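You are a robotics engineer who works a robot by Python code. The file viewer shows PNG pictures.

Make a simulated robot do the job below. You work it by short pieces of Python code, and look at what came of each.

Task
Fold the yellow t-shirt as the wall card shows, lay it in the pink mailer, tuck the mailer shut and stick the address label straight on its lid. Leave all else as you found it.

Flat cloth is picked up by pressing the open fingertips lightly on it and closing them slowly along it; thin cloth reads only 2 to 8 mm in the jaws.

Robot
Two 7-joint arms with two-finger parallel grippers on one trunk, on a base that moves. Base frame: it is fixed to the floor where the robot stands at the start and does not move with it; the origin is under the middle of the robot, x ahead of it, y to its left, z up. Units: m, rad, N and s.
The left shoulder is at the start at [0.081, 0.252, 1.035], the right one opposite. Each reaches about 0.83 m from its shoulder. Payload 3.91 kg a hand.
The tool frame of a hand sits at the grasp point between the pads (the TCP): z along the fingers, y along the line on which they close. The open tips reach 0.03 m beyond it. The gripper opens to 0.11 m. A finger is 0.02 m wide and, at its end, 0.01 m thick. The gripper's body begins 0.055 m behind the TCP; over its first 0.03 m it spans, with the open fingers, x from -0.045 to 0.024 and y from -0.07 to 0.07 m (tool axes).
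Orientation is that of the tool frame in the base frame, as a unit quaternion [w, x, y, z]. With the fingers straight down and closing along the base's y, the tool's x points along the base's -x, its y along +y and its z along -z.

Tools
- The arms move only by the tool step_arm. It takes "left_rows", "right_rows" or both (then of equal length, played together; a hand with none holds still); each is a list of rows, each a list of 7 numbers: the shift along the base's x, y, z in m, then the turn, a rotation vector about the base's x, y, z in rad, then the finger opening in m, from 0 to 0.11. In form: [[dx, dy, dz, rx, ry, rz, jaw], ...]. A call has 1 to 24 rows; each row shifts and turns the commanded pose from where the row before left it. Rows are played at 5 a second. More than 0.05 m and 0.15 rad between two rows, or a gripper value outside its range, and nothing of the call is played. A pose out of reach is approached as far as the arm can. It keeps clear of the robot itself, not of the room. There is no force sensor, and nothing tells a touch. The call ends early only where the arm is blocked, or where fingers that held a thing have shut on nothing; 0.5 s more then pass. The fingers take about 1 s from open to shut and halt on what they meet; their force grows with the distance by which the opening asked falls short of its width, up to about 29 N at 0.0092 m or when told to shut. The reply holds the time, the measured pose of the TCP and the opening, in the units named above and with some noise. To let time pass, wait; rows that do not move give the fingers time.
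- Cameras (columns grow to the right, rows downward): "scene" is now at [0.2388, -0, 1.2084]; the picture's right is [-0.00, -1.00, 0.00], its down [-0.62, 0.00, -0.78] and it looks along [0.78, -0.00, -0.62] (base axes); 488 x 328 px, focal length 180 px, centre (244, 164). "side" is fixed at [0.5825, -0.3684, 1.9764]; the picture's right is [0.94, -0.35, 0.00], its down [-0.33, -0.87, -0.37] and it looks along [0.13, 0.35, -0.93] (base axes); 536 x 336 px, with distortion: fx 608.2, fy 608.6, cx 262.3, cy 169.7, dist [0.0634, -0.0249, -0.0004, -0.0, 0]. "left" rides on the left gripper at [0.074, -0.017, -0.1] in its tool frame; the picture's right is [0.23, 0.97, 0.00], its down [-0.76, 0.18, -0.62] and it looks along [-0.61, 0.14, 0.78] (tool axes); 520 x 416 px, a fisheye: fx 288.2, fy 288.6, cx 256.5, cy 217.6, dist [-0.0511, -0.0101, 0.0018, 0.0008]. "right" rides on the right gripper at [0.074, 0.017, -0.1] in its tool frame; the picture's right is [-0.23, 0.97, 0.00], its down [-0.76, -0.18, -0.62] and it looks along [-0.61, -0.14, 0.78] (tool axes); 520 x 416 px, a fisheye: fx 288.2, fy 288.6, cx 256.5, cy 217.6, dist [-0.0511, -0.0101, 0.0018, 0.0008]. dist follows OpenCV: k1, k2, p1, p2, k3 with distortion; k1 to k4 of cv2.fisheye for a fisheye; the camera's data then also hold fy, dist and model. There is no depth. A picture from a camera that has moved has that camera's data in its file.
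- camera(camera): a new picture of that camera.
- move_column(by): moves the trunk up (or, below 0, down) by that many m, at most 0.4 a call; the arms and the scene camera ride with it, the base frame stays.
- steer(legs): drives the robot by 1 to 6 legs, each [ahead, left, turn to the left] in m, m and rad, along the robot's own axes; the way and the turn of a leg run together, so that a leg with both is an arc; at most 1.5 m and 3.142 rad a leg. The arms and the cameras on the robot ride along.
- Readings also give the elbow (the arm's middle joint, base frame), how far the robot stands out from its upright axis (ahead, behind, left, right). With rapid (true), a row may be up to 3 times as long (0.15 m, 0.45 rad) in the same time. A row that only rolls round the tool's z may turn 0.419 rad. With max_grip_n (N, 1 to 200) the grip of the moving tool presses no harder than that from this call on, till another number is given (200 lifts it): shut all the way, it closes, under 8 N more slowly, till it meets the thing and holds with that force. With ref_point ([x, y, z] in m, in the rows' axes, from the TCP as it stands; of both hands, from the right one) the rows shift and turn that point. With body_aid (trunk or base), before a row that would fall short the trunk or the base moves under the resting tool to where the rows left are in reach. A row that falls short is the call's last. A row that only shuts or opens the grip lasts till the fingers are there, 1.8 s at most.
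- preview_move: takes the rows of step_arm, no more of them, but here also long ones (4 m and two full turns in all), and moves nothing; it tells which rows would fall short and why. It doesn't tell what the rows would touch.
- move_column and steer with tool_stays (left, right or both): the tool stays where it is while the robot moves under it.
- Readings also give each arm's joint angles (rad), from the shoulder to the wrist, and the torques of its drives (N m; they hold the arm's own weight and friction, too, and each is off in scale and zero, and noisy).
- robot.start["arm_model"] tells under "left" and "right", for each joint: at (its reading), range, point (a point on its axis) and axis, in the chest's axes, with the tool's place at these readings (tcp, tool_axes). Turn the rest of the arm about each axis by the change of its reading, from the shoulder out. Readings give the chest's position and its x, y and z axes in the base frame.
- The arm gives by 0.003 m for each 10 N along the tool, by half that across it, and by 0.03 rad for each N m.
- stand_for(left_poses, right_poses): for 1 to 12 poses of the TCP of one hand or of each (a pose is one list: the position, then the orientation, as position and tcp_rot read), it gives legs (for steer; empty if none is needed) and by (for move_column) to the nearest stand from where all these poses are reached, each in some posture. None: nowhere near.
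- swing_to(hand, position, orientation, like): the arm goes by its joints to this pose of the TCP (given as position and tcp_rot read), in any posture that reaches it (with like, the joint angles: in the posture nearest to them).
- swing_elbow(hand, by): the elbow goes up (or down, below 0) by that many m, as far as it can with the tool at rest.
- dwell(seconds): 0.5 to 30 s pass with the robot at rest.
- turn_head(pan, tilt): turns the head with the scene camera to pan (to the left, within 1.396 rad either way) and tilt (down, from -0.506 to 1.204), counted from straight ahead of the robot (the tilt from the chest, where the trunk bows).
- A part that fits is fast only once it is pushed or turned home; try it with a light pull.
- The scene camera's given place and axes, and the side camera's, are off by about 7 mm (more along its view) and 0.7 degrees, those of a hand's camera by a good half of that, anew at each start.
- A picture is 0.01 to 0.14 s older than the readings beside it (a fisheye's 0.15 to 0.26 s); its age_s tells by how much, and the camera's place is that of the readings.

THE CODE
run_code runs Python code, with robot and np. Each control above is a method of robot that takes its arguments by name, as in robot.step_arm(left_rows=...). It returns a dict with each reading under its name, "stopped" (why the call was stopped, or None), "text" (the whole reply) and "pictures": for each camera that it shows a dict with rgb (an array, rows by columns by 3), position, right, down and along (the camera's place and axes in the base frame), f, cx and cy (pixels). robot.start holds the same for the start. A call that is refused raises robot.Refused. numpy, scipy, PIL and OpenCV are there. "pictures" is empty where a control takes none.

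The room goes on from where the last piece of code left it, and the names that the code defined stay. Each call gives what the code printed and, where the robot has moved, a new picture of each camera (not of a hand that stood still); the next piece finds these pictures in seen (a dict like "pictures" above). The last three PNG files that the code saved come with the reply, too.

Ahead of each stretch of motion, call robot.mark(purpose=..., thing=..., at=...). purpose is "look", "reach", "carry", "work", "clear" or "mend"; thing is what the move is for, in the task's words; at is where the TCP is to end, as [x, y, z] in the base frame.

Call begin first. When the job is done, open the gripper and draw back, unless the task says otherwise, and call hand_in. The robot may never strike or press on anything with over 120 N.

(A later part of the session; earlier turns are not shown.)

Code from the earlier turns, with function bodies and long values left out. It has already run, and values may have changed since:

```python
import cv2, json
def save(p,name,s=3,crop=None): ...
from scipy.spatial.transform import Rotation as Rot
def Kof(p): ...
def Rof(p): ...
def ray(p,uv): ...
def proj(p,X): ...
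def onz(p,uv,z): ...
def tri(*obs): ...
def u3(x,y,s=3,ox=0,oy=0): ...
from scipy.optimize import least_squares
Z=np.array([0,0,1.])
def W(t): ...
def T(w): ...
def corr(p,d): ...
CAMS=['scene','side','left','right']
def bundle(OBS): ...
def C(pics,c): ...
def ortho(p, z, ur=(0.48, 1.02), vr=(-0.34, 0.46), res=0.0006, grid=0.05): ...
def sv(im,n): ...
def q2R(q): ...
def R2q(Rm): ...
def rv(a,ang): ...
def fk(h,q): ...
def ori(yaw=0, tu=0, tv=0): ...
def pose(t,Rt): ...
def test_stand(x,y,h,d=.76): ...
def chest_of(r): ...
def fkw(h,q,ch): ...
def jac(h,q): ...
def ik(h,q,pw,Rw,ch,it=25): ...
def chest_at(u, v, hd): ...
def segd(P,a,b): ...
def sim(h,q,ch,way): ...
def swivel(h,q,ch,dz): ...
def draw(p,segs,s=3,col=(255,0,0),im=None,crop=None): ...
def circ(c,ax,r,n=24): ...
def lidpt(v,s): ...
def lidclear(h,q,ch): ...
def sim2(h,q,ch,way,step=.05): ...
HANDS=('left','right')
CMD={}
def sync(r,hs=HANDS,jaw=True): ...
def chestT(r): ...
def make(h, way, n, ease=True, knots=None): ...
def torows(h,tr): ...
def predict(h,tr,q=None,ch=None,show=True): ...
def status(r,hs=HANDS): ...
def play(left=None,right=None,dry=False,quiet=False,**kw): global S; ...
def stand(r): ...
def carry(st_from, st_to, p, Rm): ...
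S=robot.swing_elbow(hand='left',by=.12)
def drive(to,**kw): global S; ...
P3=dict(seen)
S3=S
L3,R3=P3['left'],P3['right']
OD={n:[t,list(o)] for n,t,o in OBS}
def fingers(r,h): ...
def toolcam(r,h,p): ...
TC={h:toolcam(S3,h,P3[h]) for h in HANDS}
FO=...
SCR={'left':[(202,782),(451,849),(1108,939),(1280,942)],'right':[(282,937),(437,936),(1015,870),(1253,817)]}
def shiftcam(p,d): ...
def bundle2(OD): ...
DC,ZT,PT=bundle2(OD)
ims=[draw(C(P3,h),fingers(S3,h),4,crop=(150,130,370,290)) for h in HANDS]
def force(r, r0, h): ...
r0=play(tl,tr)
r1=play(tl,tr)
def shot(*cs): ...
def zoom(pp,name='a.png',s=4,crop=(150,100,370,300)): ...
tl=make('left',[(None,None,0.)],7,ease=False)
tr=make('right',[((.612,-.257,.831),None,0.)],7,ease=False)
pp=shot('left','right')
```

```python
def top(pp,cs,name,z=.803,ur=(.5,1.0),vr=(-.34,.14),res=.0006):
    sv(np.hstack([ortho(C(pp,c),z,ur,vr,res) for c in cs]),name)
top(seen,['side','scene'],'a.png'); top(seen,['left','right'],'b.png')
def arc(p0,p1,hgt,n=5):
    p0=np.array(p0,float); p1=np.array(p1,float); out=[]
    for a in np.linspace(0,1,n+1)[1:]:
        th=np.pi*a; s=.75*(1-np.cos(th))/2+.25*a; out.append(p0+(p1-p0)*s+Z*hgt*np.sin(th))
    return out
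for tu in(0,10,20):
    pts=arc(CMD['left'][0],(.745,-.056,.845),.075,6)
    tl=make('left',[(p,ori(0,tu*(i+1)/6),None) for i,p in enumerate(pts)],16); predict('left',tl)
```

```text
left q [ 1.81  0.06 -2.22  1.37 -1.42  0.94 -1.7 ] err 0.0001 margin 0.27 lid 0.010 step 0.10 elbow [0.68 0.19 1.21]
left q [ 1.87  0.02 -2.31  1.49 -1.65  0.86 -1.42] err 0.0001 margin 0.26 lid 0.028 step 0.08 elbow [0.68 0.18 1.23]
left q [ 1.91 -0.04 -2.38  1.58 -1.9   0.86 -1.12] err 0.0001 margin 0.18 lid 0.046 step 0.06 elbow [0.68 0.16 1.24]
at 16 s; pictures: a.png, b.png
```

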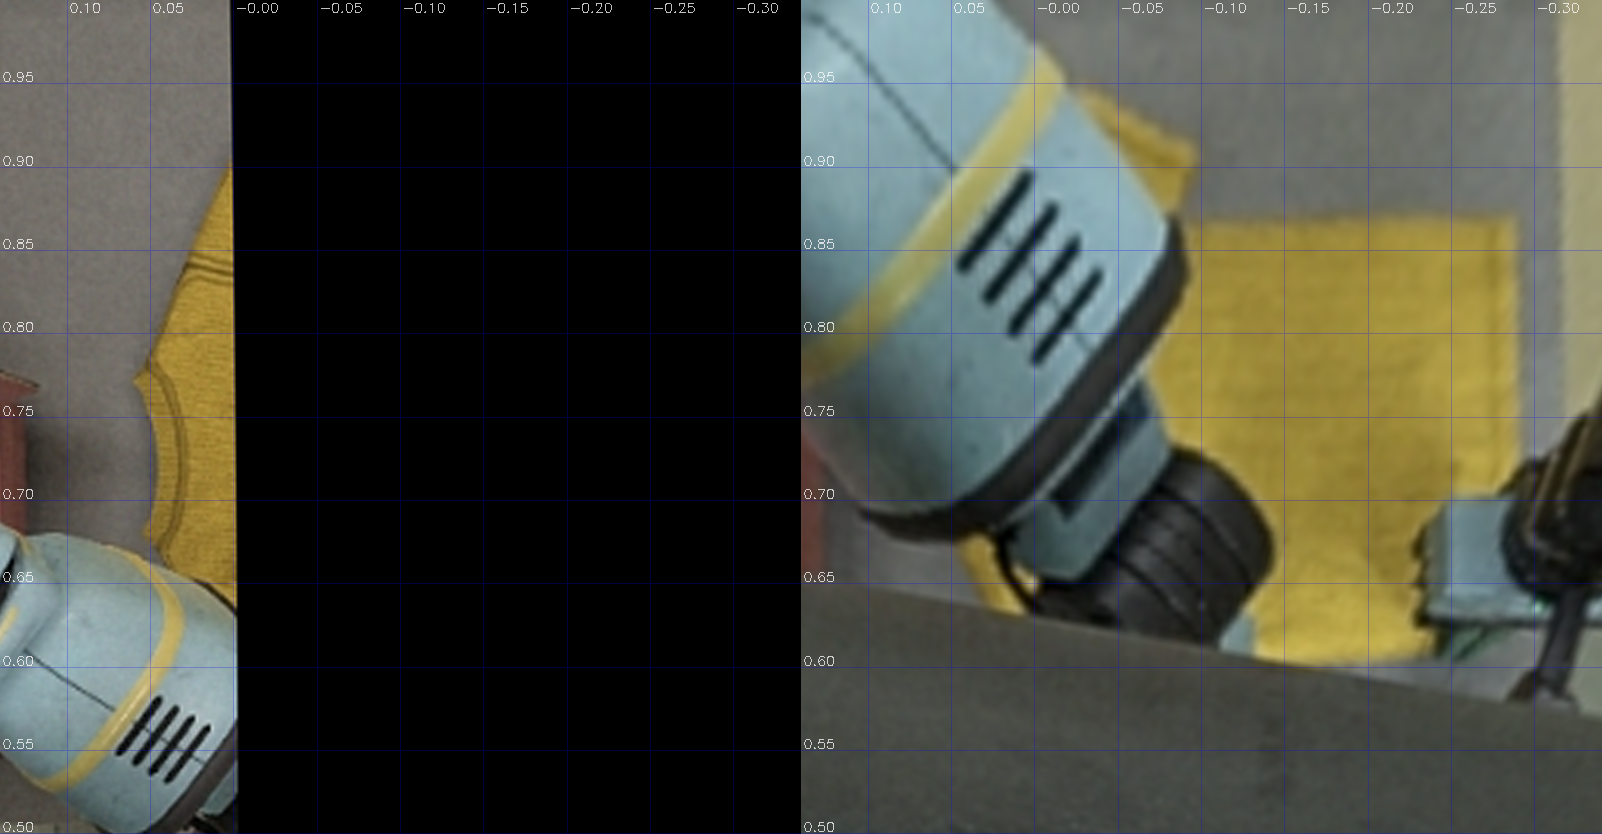

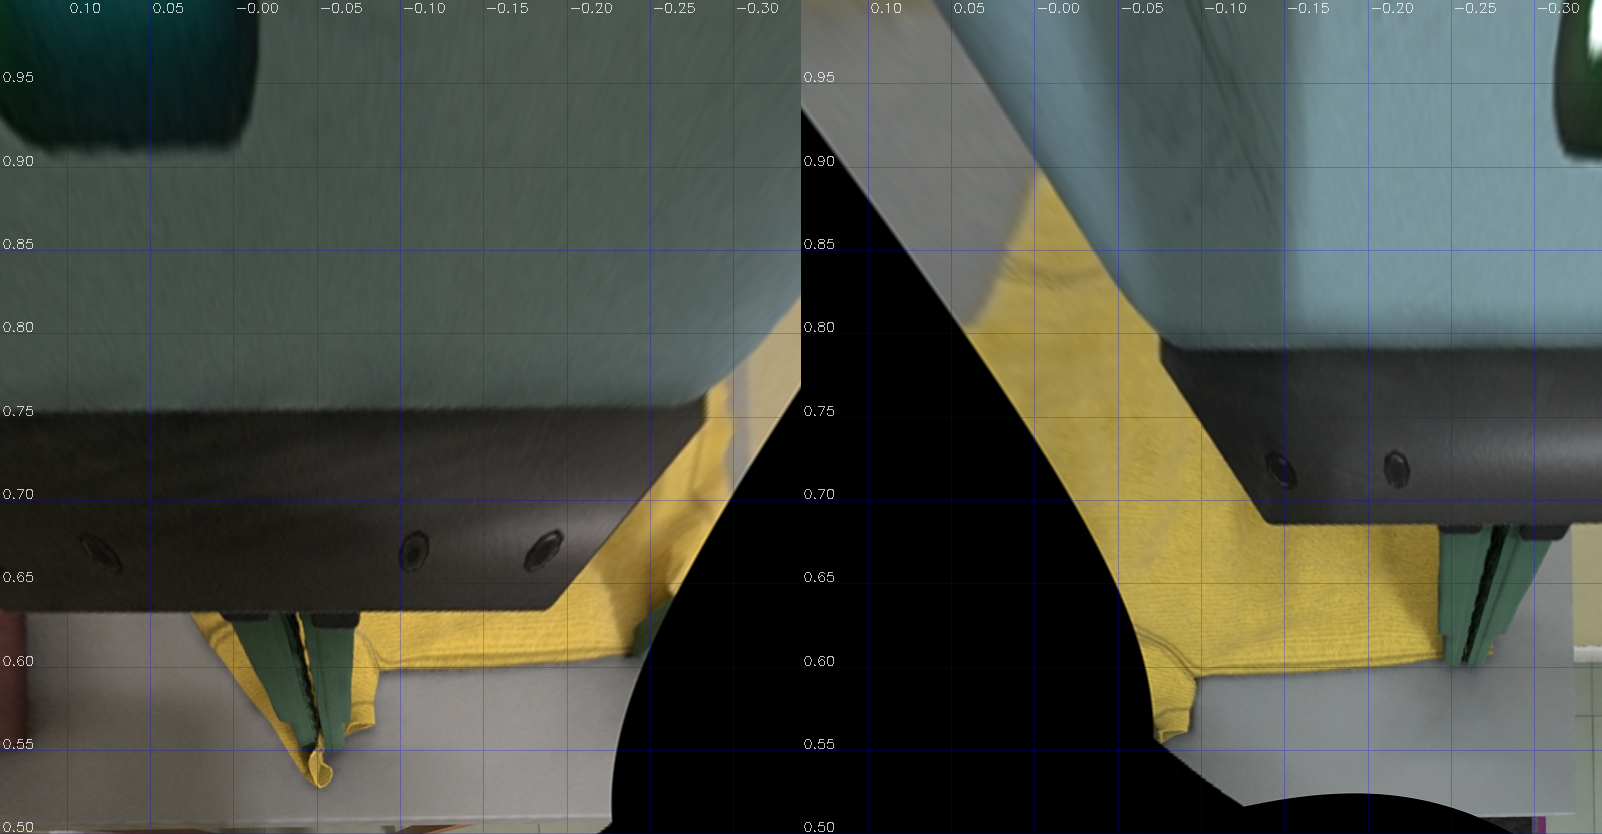

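```python
def via_tool(pts,oris,off,jaw=None):
    # waypoints for a point 'off' (tool axes) of the hand
    return [(np.array(p)-Rm@np.array(off),Rm,jaw) for p,Rm in zip(pts,oris)]
def tool_pt(h,off): return CMD[h][0]+CMD[h][1]@np.array(off)
n=8; kn=np.arange(1,n+1)/n
off=(-.01,0,.03)
wl=via_tool(arc(tool_pt('left',off),(.738,-.054,.825),.062,n),[ori(0,12*k) for k in kn],off)
wr=via_tool(arc(tool_pt('right',off),(.696,-.258,.817),.028,n),[ori(0,-40*k) for k in kn],off)
tl=make('left',wl,15,knots=kn); tr=make('right',wr,15,knots=kn)
predict('left',tl); predict('right',tr)
pv=robot.preview_move(left_rows=torows('left',tl),right_rows=torows('right',tr))['text']; print(pv)
if pv.startswith('every'):
    play(tl,tr); pp=shot('left','right','side','scene'); zoom({h:pp[h] for h in HANDS},s=3,crop=(100,20,400,300)); top(pp,['left','right'],'b.png')
```

```text
left q [ 1.92  0.01 -2.33  1.61 -1.74  0.86 -1.26] err 0.0001 margin 0.24 lid 0.043 step 0.07 elbow [0.68 0.17 1.25]
right q [ 1.56  0.21 -1.99  0.8  -1.15  1.71 -2.77] err 0.0000 margin 0.23 lid 0.252 step 0.14 elbow [ 0.57 -0.34  1.14]
every row is in reach
left [ 0.7223 -0.0538  0.8515] off [ 0.3  0.2 -0.8] rot [ 0.  -0.1 -0. ] gap 0.0035 q [ 1.84  0.07 -2.22  1.61 -1.82  0.97 -1.29] tau [17.71, -0.81, 6.33, -1.89, -0.03, -0.1, -0.05] elb [0.68 0.19 1.22]
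right [ 0.708  -0.2576  0.8465] off [0.4 0.4 0.1] rot [-0. -0. -0.] gap 0.0029 q [ 1.56  0.22 -1.96  0.8  -1.17  1.72 -2.76] tau [27.8, 3.11, 1.87, -0.9, 0.05, 0.52, 0.08] elb [ 0.57 -0.34  1.14]
at 20 s; pictures: scene, right, left, side, a.png, b.png
```

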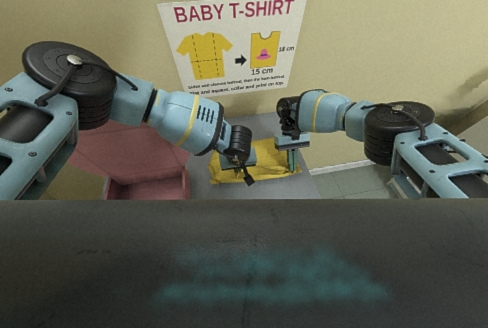

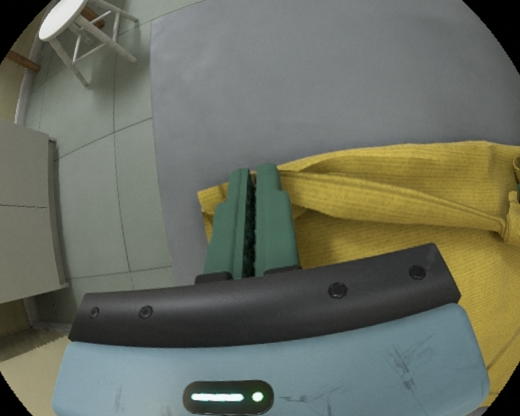

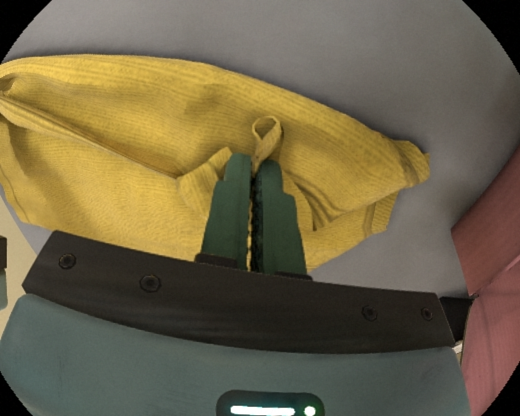

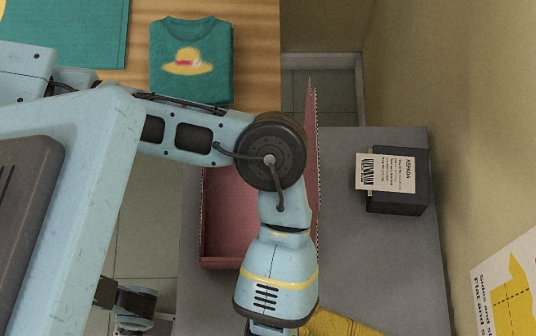

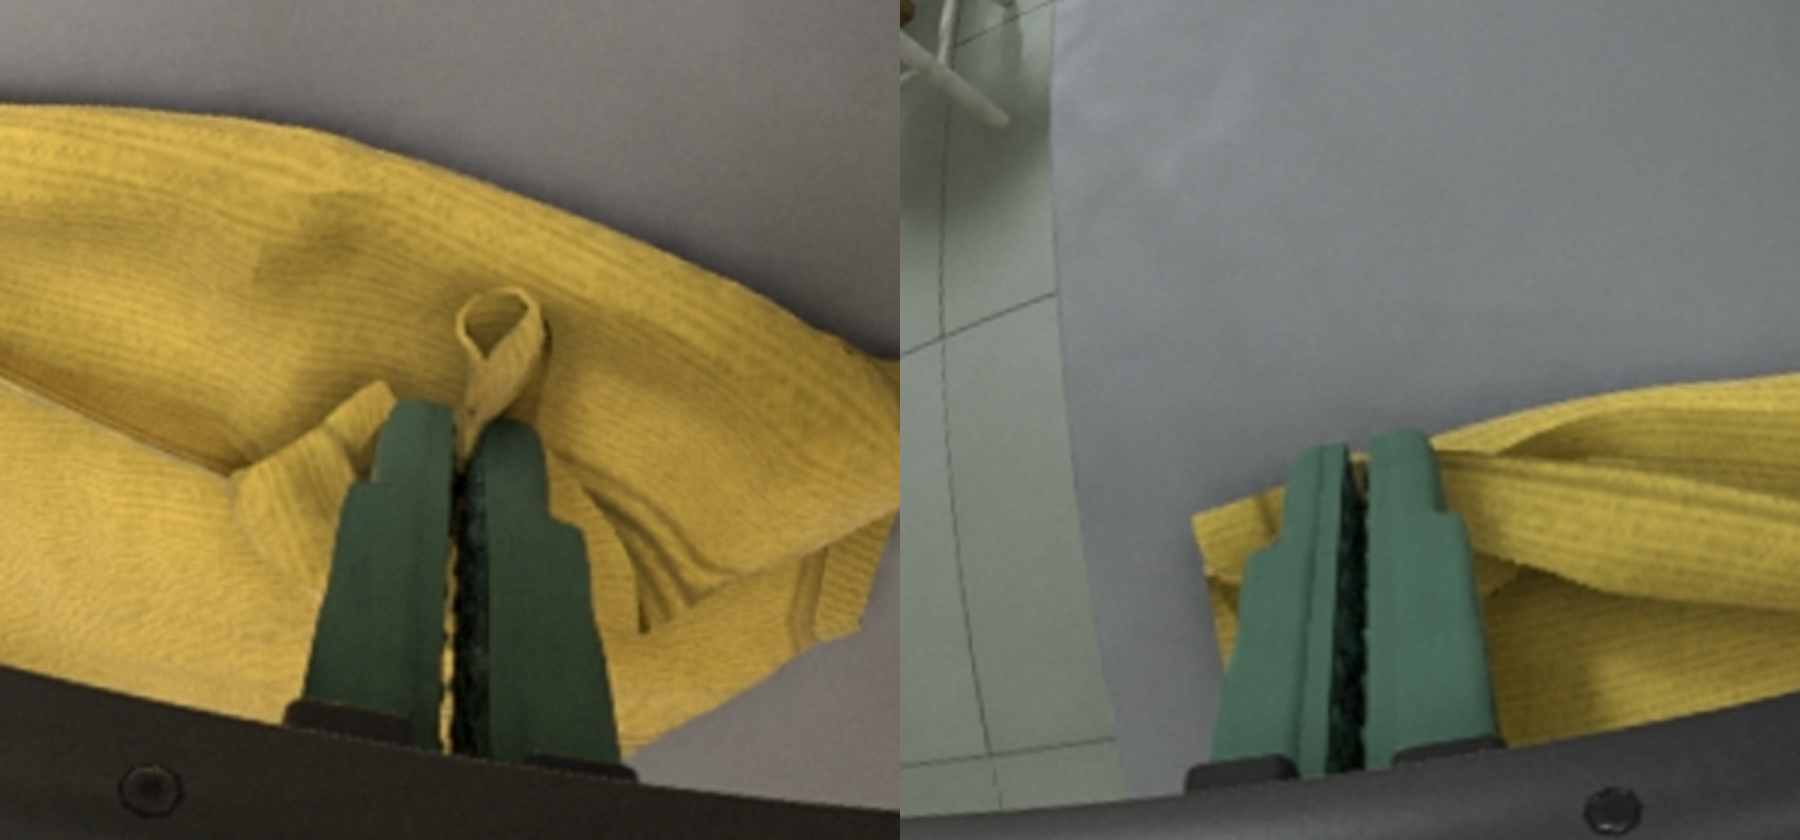

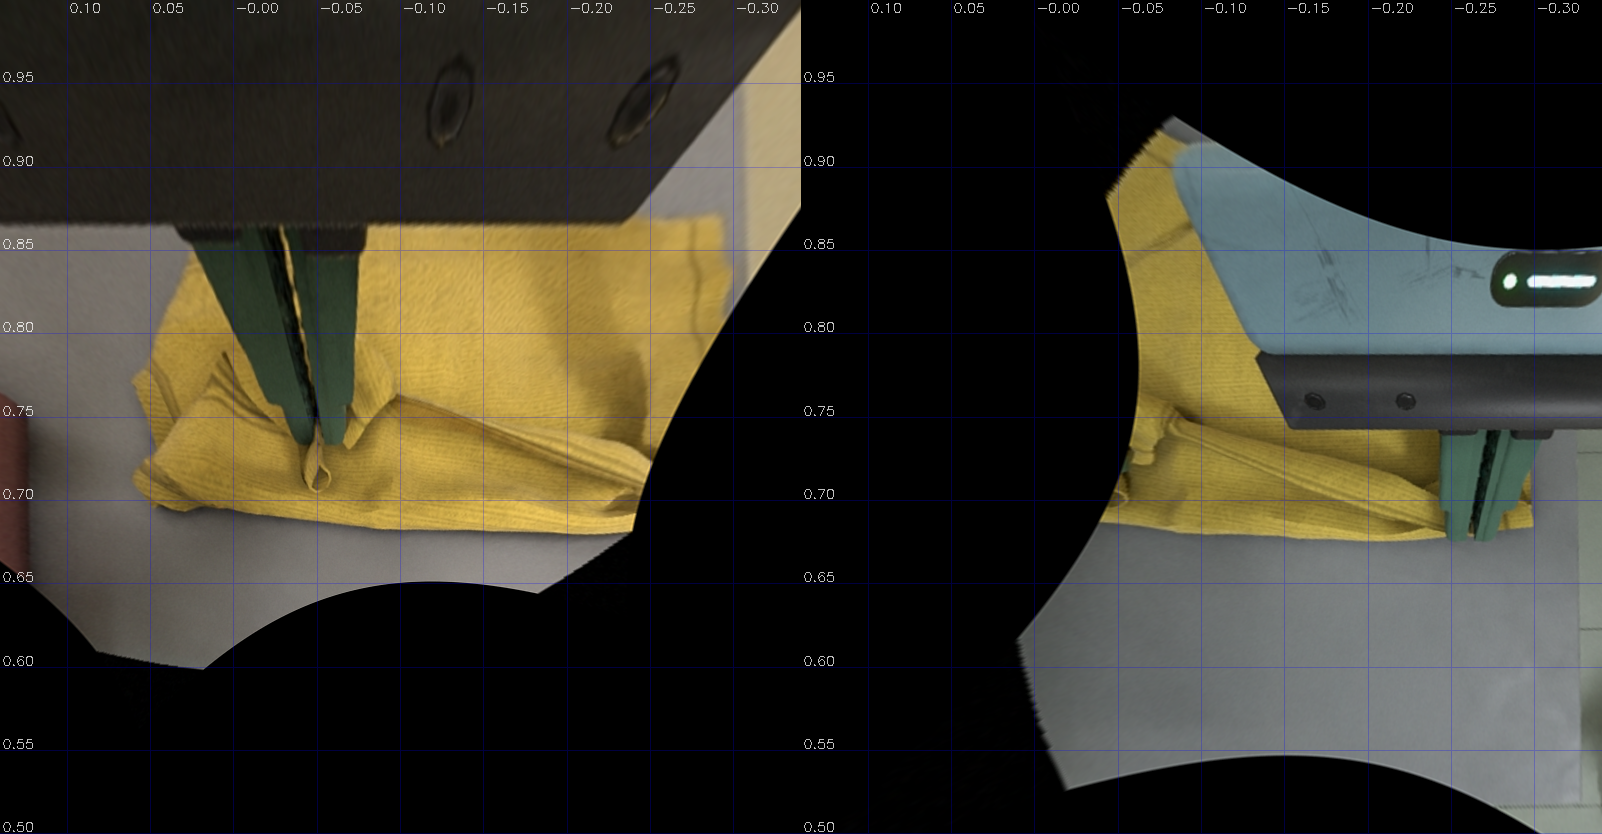

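```python
P4=pp; S4=S
save(pp['left'],'a.png',3); save(pp['right'],'b.png',3); save(pp['scene'],'c.png',9,(170,100,330,200))
```

```text
at 20 s; pictures: a.png, b.png, c.png
```

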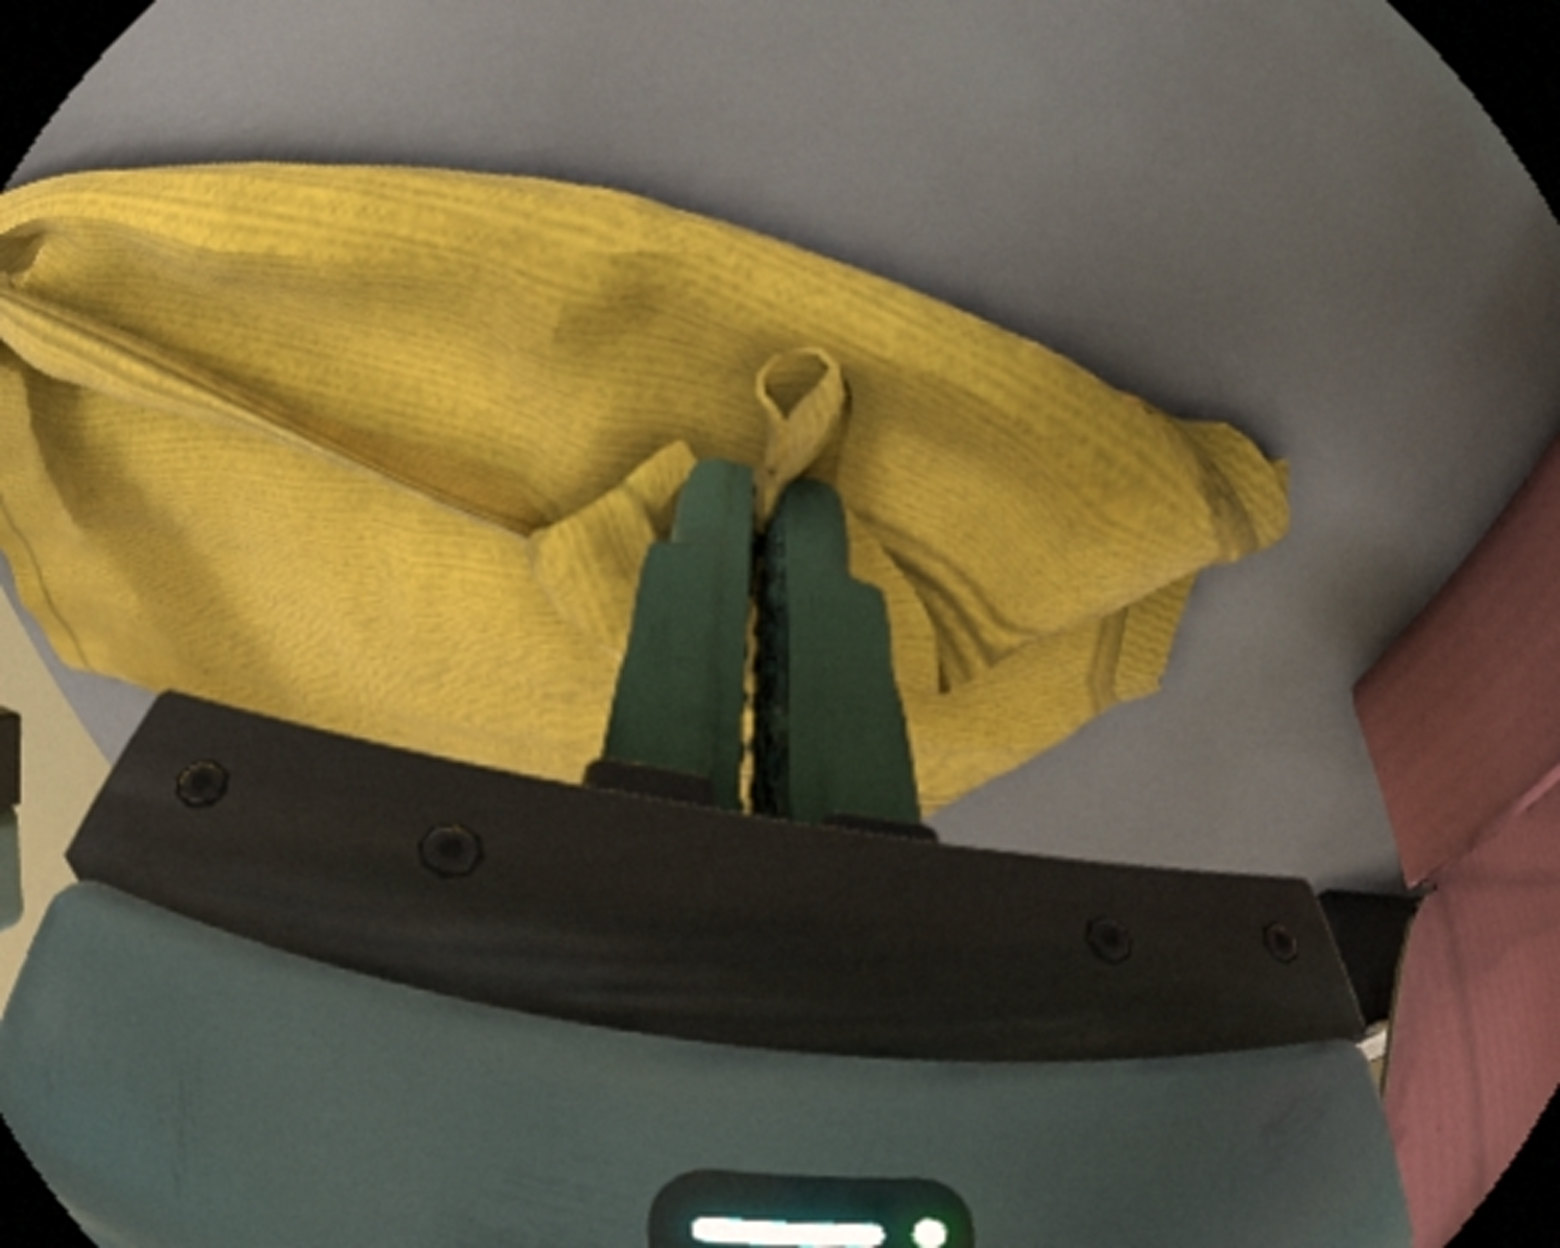

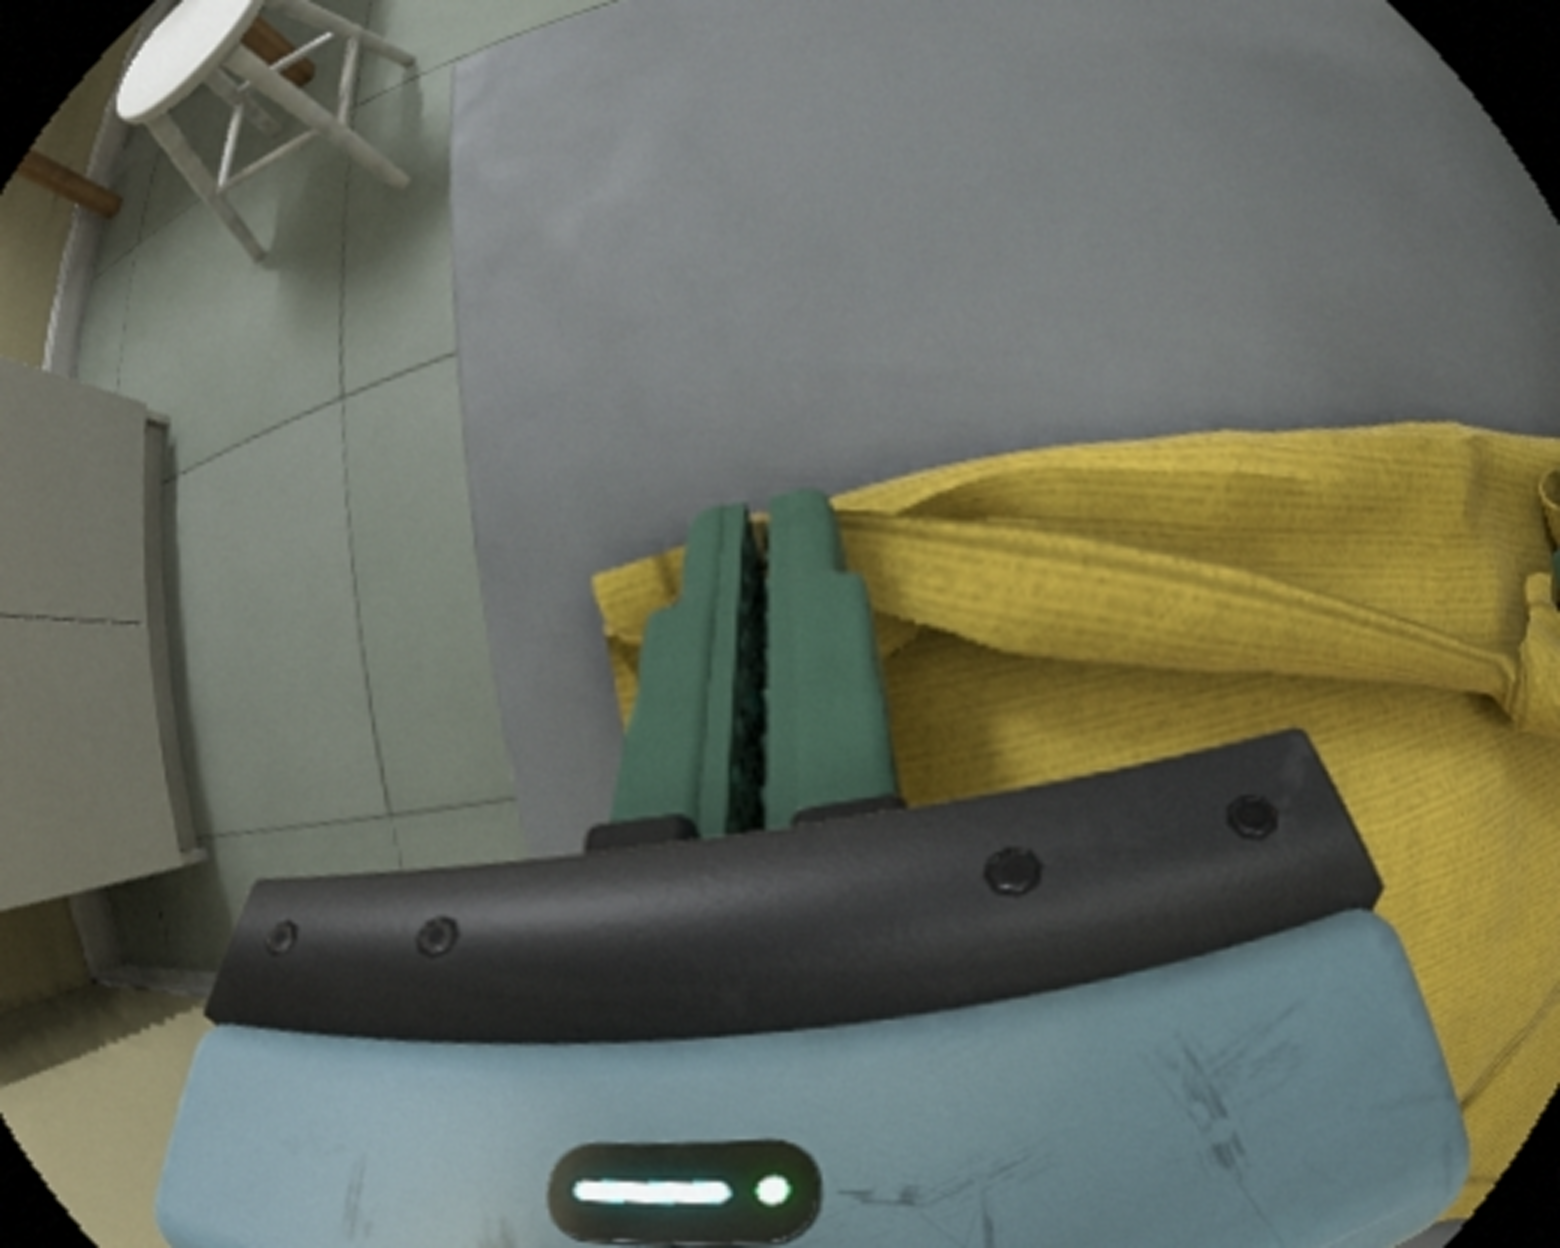

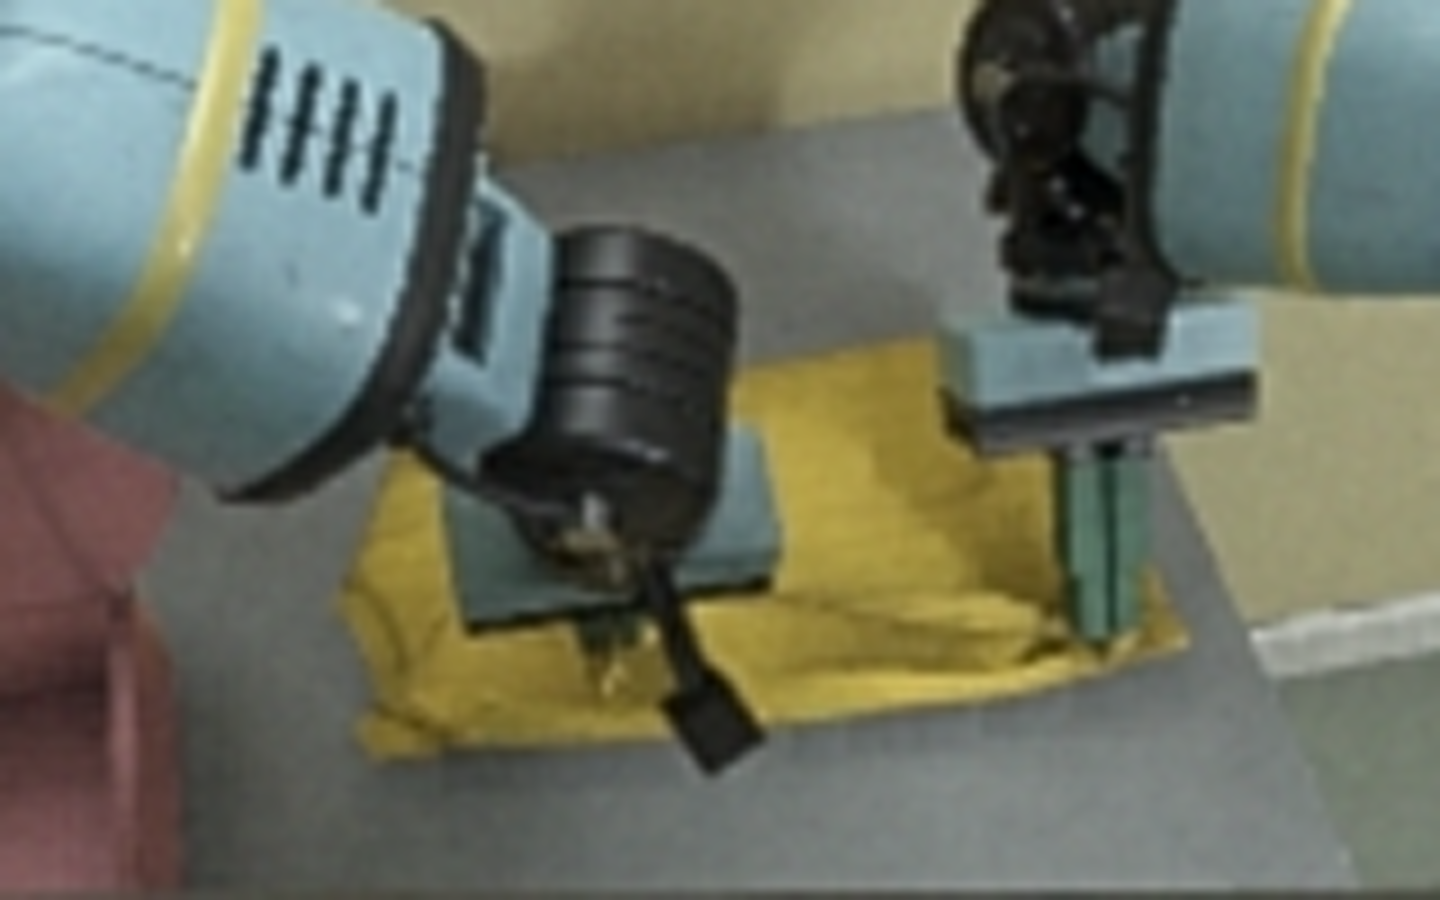

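```python
robot.mark(purpose='mend',thing='near side of the yellow t-shirt',at=list(W([.556,-.052,.833])))
wl=via_tool(arc(tool_pt('left',off),(.566,-.052,.804),.055,n),[ori(0,12*(1-k)) for k in kn],off)
wr=via_tool(arc(tool_pt('right',off),(.620,-.257,.803),.026,n),[ori(0,-40*(1-k)) for k in kn],off)
tl=make('left',wl,13,knots=kn); tr=make('right',wr,13,knots=kn)
predict('left',tl); predict('right',tr)
play(tl,tr)
play(make('left',[((.556,-.052,.833),None,.046)],5,ease=False),make('right',[((.610,-.269,.832),None,.04)],5,ease=False))
pp=shot('left','right','side','scene'); top(pp,['left','right'],'b.png')
```

```text
left q [ 1.77  0.   -2.21  1.91 -1.86  0.99 -0.95] err 0.0001 margin 0.35 lid 0.031 step 0.08 elbow [0.68 0.17 1.2 ]
right q [ 1.7   0.73 -2.11  1.98 -1.94  1.05 -1.95] err 0.0000 margin 0.27 lid 0.252 step 0.16 elbow [ 0.49 -0.49  1.19]
left [ 0.5564 -0.0522  0.8335] off [ 0.4 -0.2 -0.5] rot [-0.1 -0.1  0.2] gap 0.0035 q [ 1.76  0.   -2.21  1.91 -1.87  1.   -0.95] tau [14.05, -0.72, 5.98, -0.21, 0.12, -0.29, -0.07] elb [0.68 0.17 1.2 ]
right [ 0.6105 -0.2572  0.8331] off [ 0.5 -0.2  0.1] rot [-0.1  0.1 -0.1] gap 0.0029 q [ 1.7   0.72 -2.12  1.97 -1.93  1.05 -1.95] tau [19.76, 3.51, 3.23, 1.34, -0.14, -0.11, 0.07] elb [ 0.49 -0.49  1.19]
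left [ 0.5563 -0.0523  0.8332] off [ 0.3 -0.3  0.2] rot [-0.1 -0.1  0.2] gap 0.0456 q [ 1.76  0.   -2.21  1.9  -1.87  1.   -0.95] tau [13.97, -1.49, 5.89, -0.22, 0.21, -0.22, -0.09] elb [0.68 0.17 1.2 ]
right [ 0.6104 -0.2684  0.8318] off [ 0.4  0.6 -0.2] rot [-0.1  0.1 -0. ] gap 0.0398 q [ 1.7   0.75 -2.12  1.97 -1.93  1.04 -1.98] tau [19.33, 3.29, 2.91, 1.23, -0.15, -0.05, 0.08] elb [ 0.48 -0.49  1.19]
at 24 s; pictures: scene, right, left, side, b.png
```

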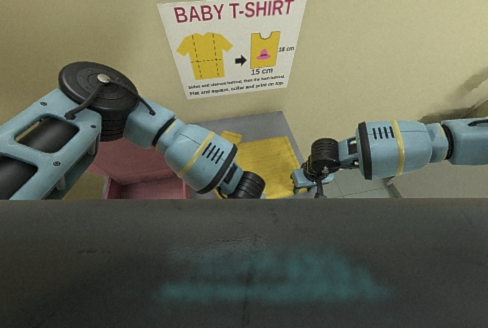

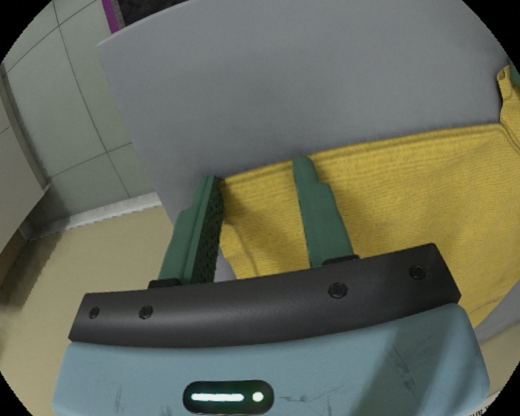

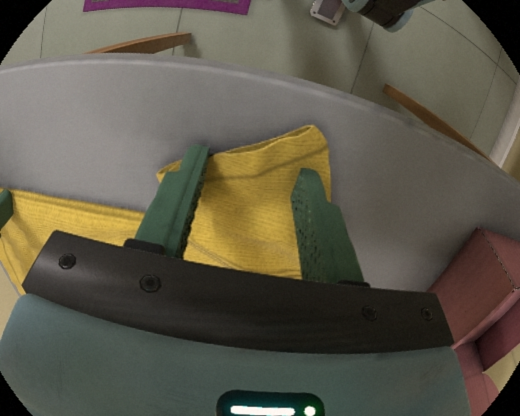

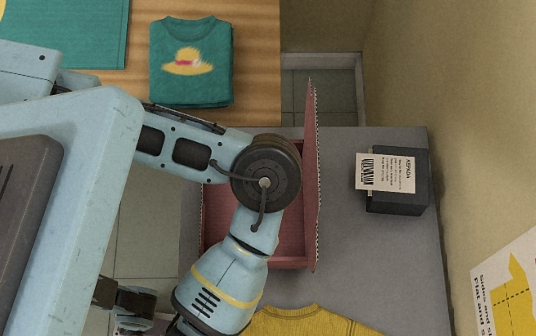

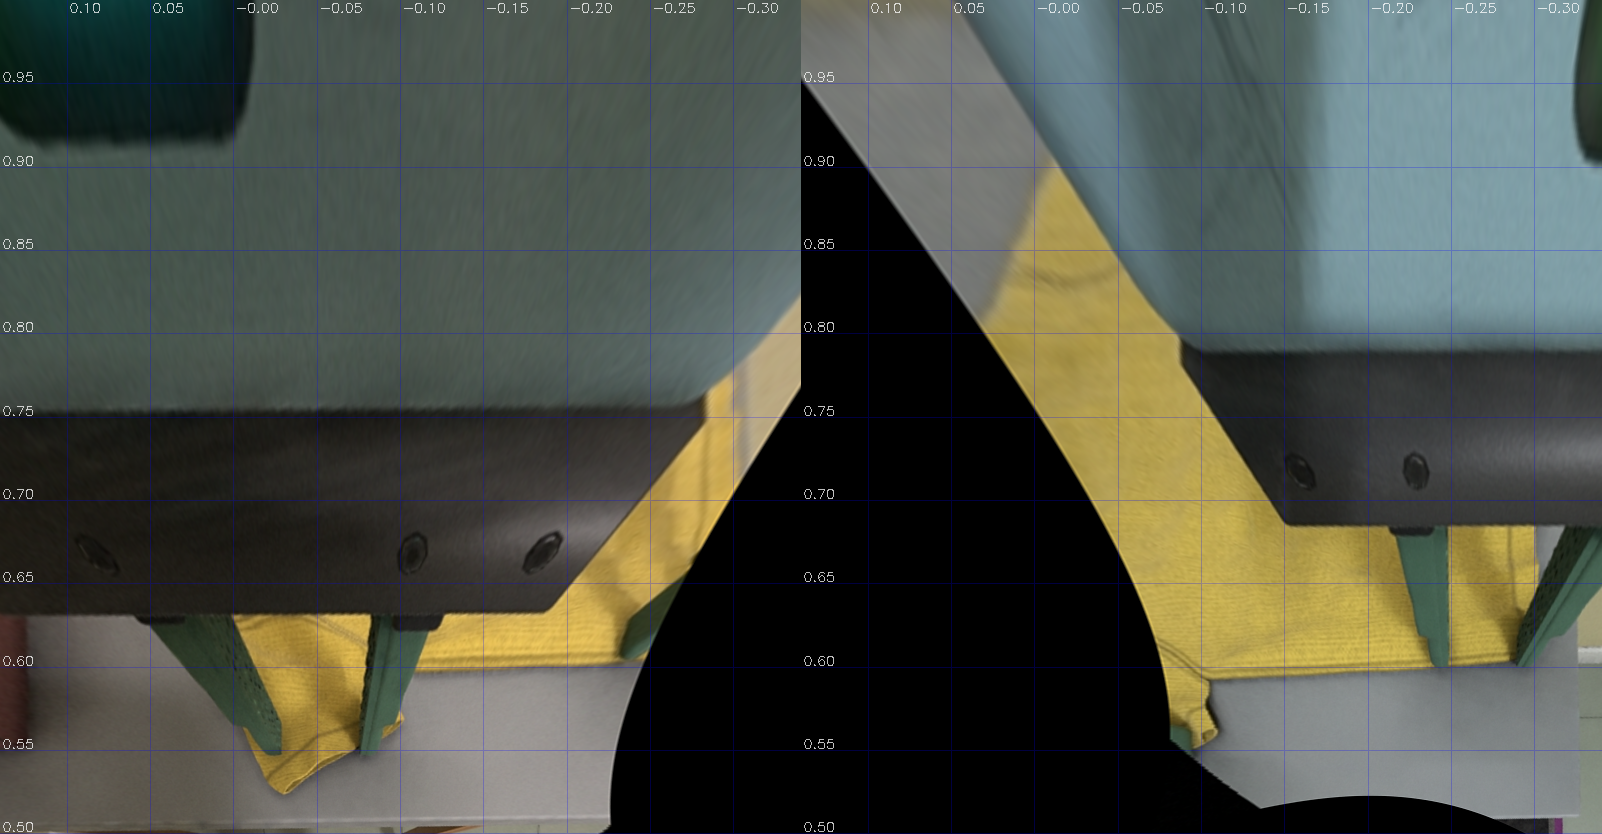

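```python
ch=chestT(S)
for dz in(0,.05,.08):
  for tu in(0,12):
    q=swivel('left',S['left_joint angles'],ch,dz)
    o,_=sim('left',q,ch,[((.558,-.048,.87),ori(-57)),((.566,-.042,.831),ori(-57)),((.65,-.042,.89),ori(-90)),((.735,-.042,.845),ori(-123,tu)),((.78,-.07,.845),ori(-123,tu))])
    print(dz,tu,[x[5] for x in o],o[-2][1],o[-1][1])
for yaw in(90,-90):
    o,_=sim('right',S['right_joint angles'],ch,[((.62,-.278,.87),ori(yaw/2)),((.63,-.278,.831),ori(yaw)),((.70,-.278,.845),ori(yaw,-35)),((.73,-.278,.84),ori(yaw,-15))])
    for x in o: print(yaw,*x)
```

```text
0 0 ['lid 0.053', 'lid 0.062', 'lid 0.061', 'lid 0.001', 'lid -0.002'] [ 1.75  0.15 -2.12  1.45 -1.57  1.01 -3.  ] [ 1.66  0.07 -1.99  1.16 -1.55  1.12 -3.  ]
0 12 ['lid 0.053', 'lid 0.062', 'lid 0.061', 'lid 0.051', 'lid 0.032'] [ 2.02 -0.11 -2.54  1.58 -1.58  0.64 -3.  ] [ 1.87 -0.05 -2.35  1.33 -1.55  0.82 -3.  ]
0.05 0 ['lid 0.089', 'lid 0.095', 'lid 0.079', 'lid 0.001', 'lid -0.002'] [ 1.75  0.15 -2.12  1.45 -1.57  1.01 -3.  ] [ 1.66  0.07 -1.99  1.16 -1.55  1.12 -3.  ]
0.05 12 ['lid 0.089', 'lid 0.095', 'lid 0.079', 'lid 0.051', 'lid 0.032'] [ 2.02 -0.11 -2.54  1.58 -1.58  0.64 -3.  ] [ 1.87 -0.05 -2.35  1.33 -1.55  0.82 -3.  ]
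0.08 0 ['lid 0.121', 'lid 0.121', 'lid 0.088', 'lid 0.001', 'lid -0.002'] [ 1.75  0.15 -2.12  1.45 -1.57  1.01 -3.  ] [ 1.66  0.07 -1.99  1.16 -1.55  1.12 -3.  ]
0.08 12 ['lid 0.121', 'lid 0.121', 'lid 0.088', 'lid 0.051', 'lid 0.032'] [ 2.02 -0.11 -2.54  1.58 -1.58  0.64 -3.  ] [ 1.87 -0.05 -2.35  1.33 -1.55  0.82 -3.  ]
90 [ 0.62  -0.278  0.87 ] [ 1.85  0.77 -2.19  2.01 -1.82  1.03 -2.81] err 0.000 elb [ 0.48 -0.5   1.22] lid 0.301
90 [ 0.63  -0.278  0.831] [ 2.04  0.45 -2.57  1.89 -1.64  0.6  -3.  ] err 0.086 elb [ 0.54 -0.43  1.28] lid 0.303
90 [ 0.7   -0.278  0.845] [ 1.41  0.37 -1.57  0.99 -1.54  1.79 -3.  ] err 0.125 elb [ 0.54 -0.39  1.11] lid 0.276
90 [ 0.73  -0.278  0.84 ] [ 1.5   0.49 -1.7   1.25 -1.6   1.43 -3.  ] err 0.112 elb [ 0.53 -0.42  1.13] lid 0.276
-90 [ 0.62  -0.278  0.87 ] [ 1.71  0.82 -2.01  2.01 -1.87  1.14 -1.27] err 0.000 elb [ 0.47 -0.51  1.2 ] lid 0.295
-90 [ 0.63  -0.278  0.831] [ 1.58  0.79 -1.94  1.9  -1.93  1.13 -0.53] err 0.000 elb [ 0.47 -0.5   1.16] lid 0.305
-90 [ 0.7   -0.278  0.845] [ 1.55  0.35 -1.88  0.99 -1.29  1.65 -1.12] err 0.000 elb [ 0.55 -0.38  1.14] lid 0.301
-90 [ 0.73  -0.278  0.84 ] [ 1.6   0.47 -1.88  1.24 -1.47  1.34 -0.98] err 0.000 elb [ 0.54 -0.42  1.16] lid 0.301
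at 24 s; pictures: none, as the robot has not moved
```

```python
tl=make('left',[((.556,-.051,.858),ori(14),.040),((.557,-.049,.868),ori(62),.035),((.558,-.048,.858),ori(112),.032),((.558,-.048,.845),ori(123),.032)],22,knots=[.16,.5,.86,1])
tr=make('right',[((.612,-.271,.856),ori(-10),.036),((.617,-.275,.866),ori(-45),.032),((.621,-.278,.856),ori(-82),.028),((.622,-.278,.845),ori(-90),.028)],22,knots=[.16,.5,.86,1])
Ql=predict('left',tl); Qr=predict('right',tr)
print(np.linalg.norm(np.array(torows('left',tl))[:,3:6],axis=1).max())
for dz in(0,.05,.08):
  for tu in(0,12):
    q=swivel('left',Ql[-1],ch,dz)
    o,_=sim('left',q,ch,[((.566,-.042,.831),ori(123)),((.65,-.042,.89),ori(90)),((.735,-.042,.845),ori(57,tu)),((.78,-.07,.845),ori(57,tu))])
    print(dz,tu,[x[5] for x in o],o[-2][1],o[-1][1])
print(robot.preview_move(left_rows=torows('left',tl),right_rows=torows('right',tr))['text'])
```

```text
left q [ 1.58  0.14 -1.99  1.94 -1.97  1.25  1.09] err 0.0002 margin 0.37 lid 0.028 step 0.17 elbow [0.68 0.22 1.14]
right q [ 1.61  0.81 -1.95  1.95 -1.93  1.15 -0.51] err 0.0001 margin 0.45 lid 0.295 step 0.12 elbow [ 0.46 -0.51  1.17]
0.17828975147034679
0 0 ['lid 0.029', 'lid 0.028', 'lid -0.001', 'lid -0.003'] [ 1.68  0.19 -2.    1.45 -1.66  1.1  -0.65] [ 1.64  0.07 -1.96  1.16 -1.58  1.14 -0.84]
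0 12 ['lid 0.029', 'lid 0.028', 'lid 0.014', 'lid 0.008'] [ 1.73  0.16 -2.1   1.58 -1.91  1.06 -0.38] [ 1.7   0.08 -2.07  1.33 -1.8   1.05 -0.57]
0.05 0 ['lid 0.041', 'lid 0.044', 'lid 0.002', 'lid 0.001'] [ 1.77  0.13 -2.15  1.45 -1.54  0.99 -0.65] [ 1.71  0.04 -2.09  1.16 -1.45  1.05 -0.85]
0.05 12 ['lid 0.041', 'lid 0.044', 'lid 0.022', 'lid 0.018'] [ 1.85  0.08 -2.26  1.58 -1.8   0.92 -0.33] [ 1.79  0.02 -2.22  1.33 -1.67  0.93 -0.54]
0.08 0 ['lid 0.056', 'lid 0.057', 'lid 0.007', 'lid 0.005'] [ 1.82  0.1  -2.22  1.45 -1.47  0.93 -0.65] [ 1.75  0.01 -2.16  1.16 -1.38  1.   -0.86]
0.08 12 ['lid 0.056', 'lid 0.057', 'lid 0.031', 'lid 0.026'] [ 1.9   0.03 -2.34  1.58 -1.74  0.84 -0.31] [ 1.84 -0.02 -2.3   1.33 -1.6   0.87 -0.54]
every row is in reach
at 24 s; pictures: scene, side
```

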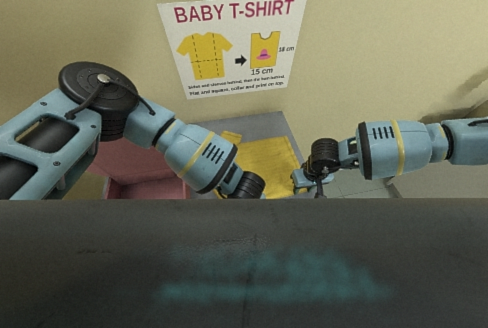

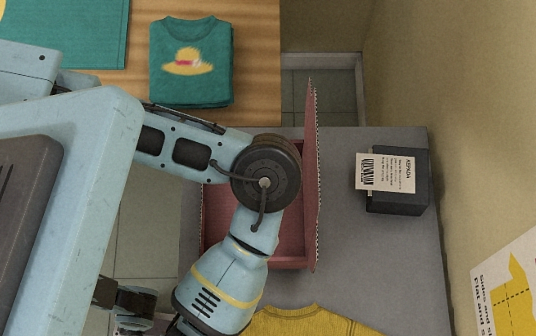

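```python
robot.mark(purpose='reach',thing='cuff and hem corner of the yellow t-shirt',at=list(W([.558,-.048,.831])))
tl=make('left',[((.556,-.051,.856),ori(12),.040),((.557,-.049,.866),ori(62),.035),((.558,-.048,.858),ori(113),.032),((.558,-.048,.846),ori(123),.032)],18,ease=False,knots=[.14,.5,.87,1])
tr=make('right',[((.612,-.271,.854),ori(-9),.036),((.617,-.275,.864),ori(-45),.032),((.621,-.278,.857),ori(-82),.028),((.622,-.278,.846),ori(-90),.028)],18,ease=False,knots=[.14,.5,.87,1])
play(tl,tr)
S=robot.swing_elbow(hand='left',by=.11); status(S); r0=S
pp=shot('left','right'); top(pp,['left','right'],'b.png',ur=(.5,.8))
```

```text
left [ 0.5581 -0.0489  0.8465] off [ 0.1 -0.9  0.5] rot [ 0.  -0.3  0.3] gap 0.0336 q [ 1.58  0.14 -1.98  1.94 -1.97  1.26  1.1 ] tau [13.84, -1.76, 6.82, 0.87, 0.12, -0.22, -0.16] elb [0.68 0.22 1.14]
right [ 0.623  -0.2775  0.8463] off [1.  0.5 0.3] rot [-0.1 -0.1 -0.2] gap 0.0279 q [ 1.61  0.81 -1.95  1.96 -1.92  1.15 -0.5 ] tau [18.27, 3.9, 3.33, 1.64, -0.12, -0.06, 0.11] elb [ 0.46 -0.51  1.17]
left [ 0.5584 -0.0479  0.8465] off [0.4 0.1 0.5] rot [0. 0. 0.] gap 0.0336 q [ 1.93 -0.09 -2.32  1.94 -1.76  0.82  1.25] tau [13.83, 0.56, 5.87, -1.34, 0.13, -0.14, -0.14] elb [0.67 0.14 1.25]
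right [ 0.6227 -0.2774  0.8462] off [0.7 0.6 0.2] rot [-0.1 -0.1 -0.2] gap 0.0279 q [ 1.61  0.81 -1.95  1.96 -1.92  1.15 -0.5 ] tau [18.93, 3.63, 3.42, 1.01, -0.09, -0.11, 0.05] elb [ 0.46 -0.51  1.17]
at 29 s; pictures: scene, right, left, side, b.png
```

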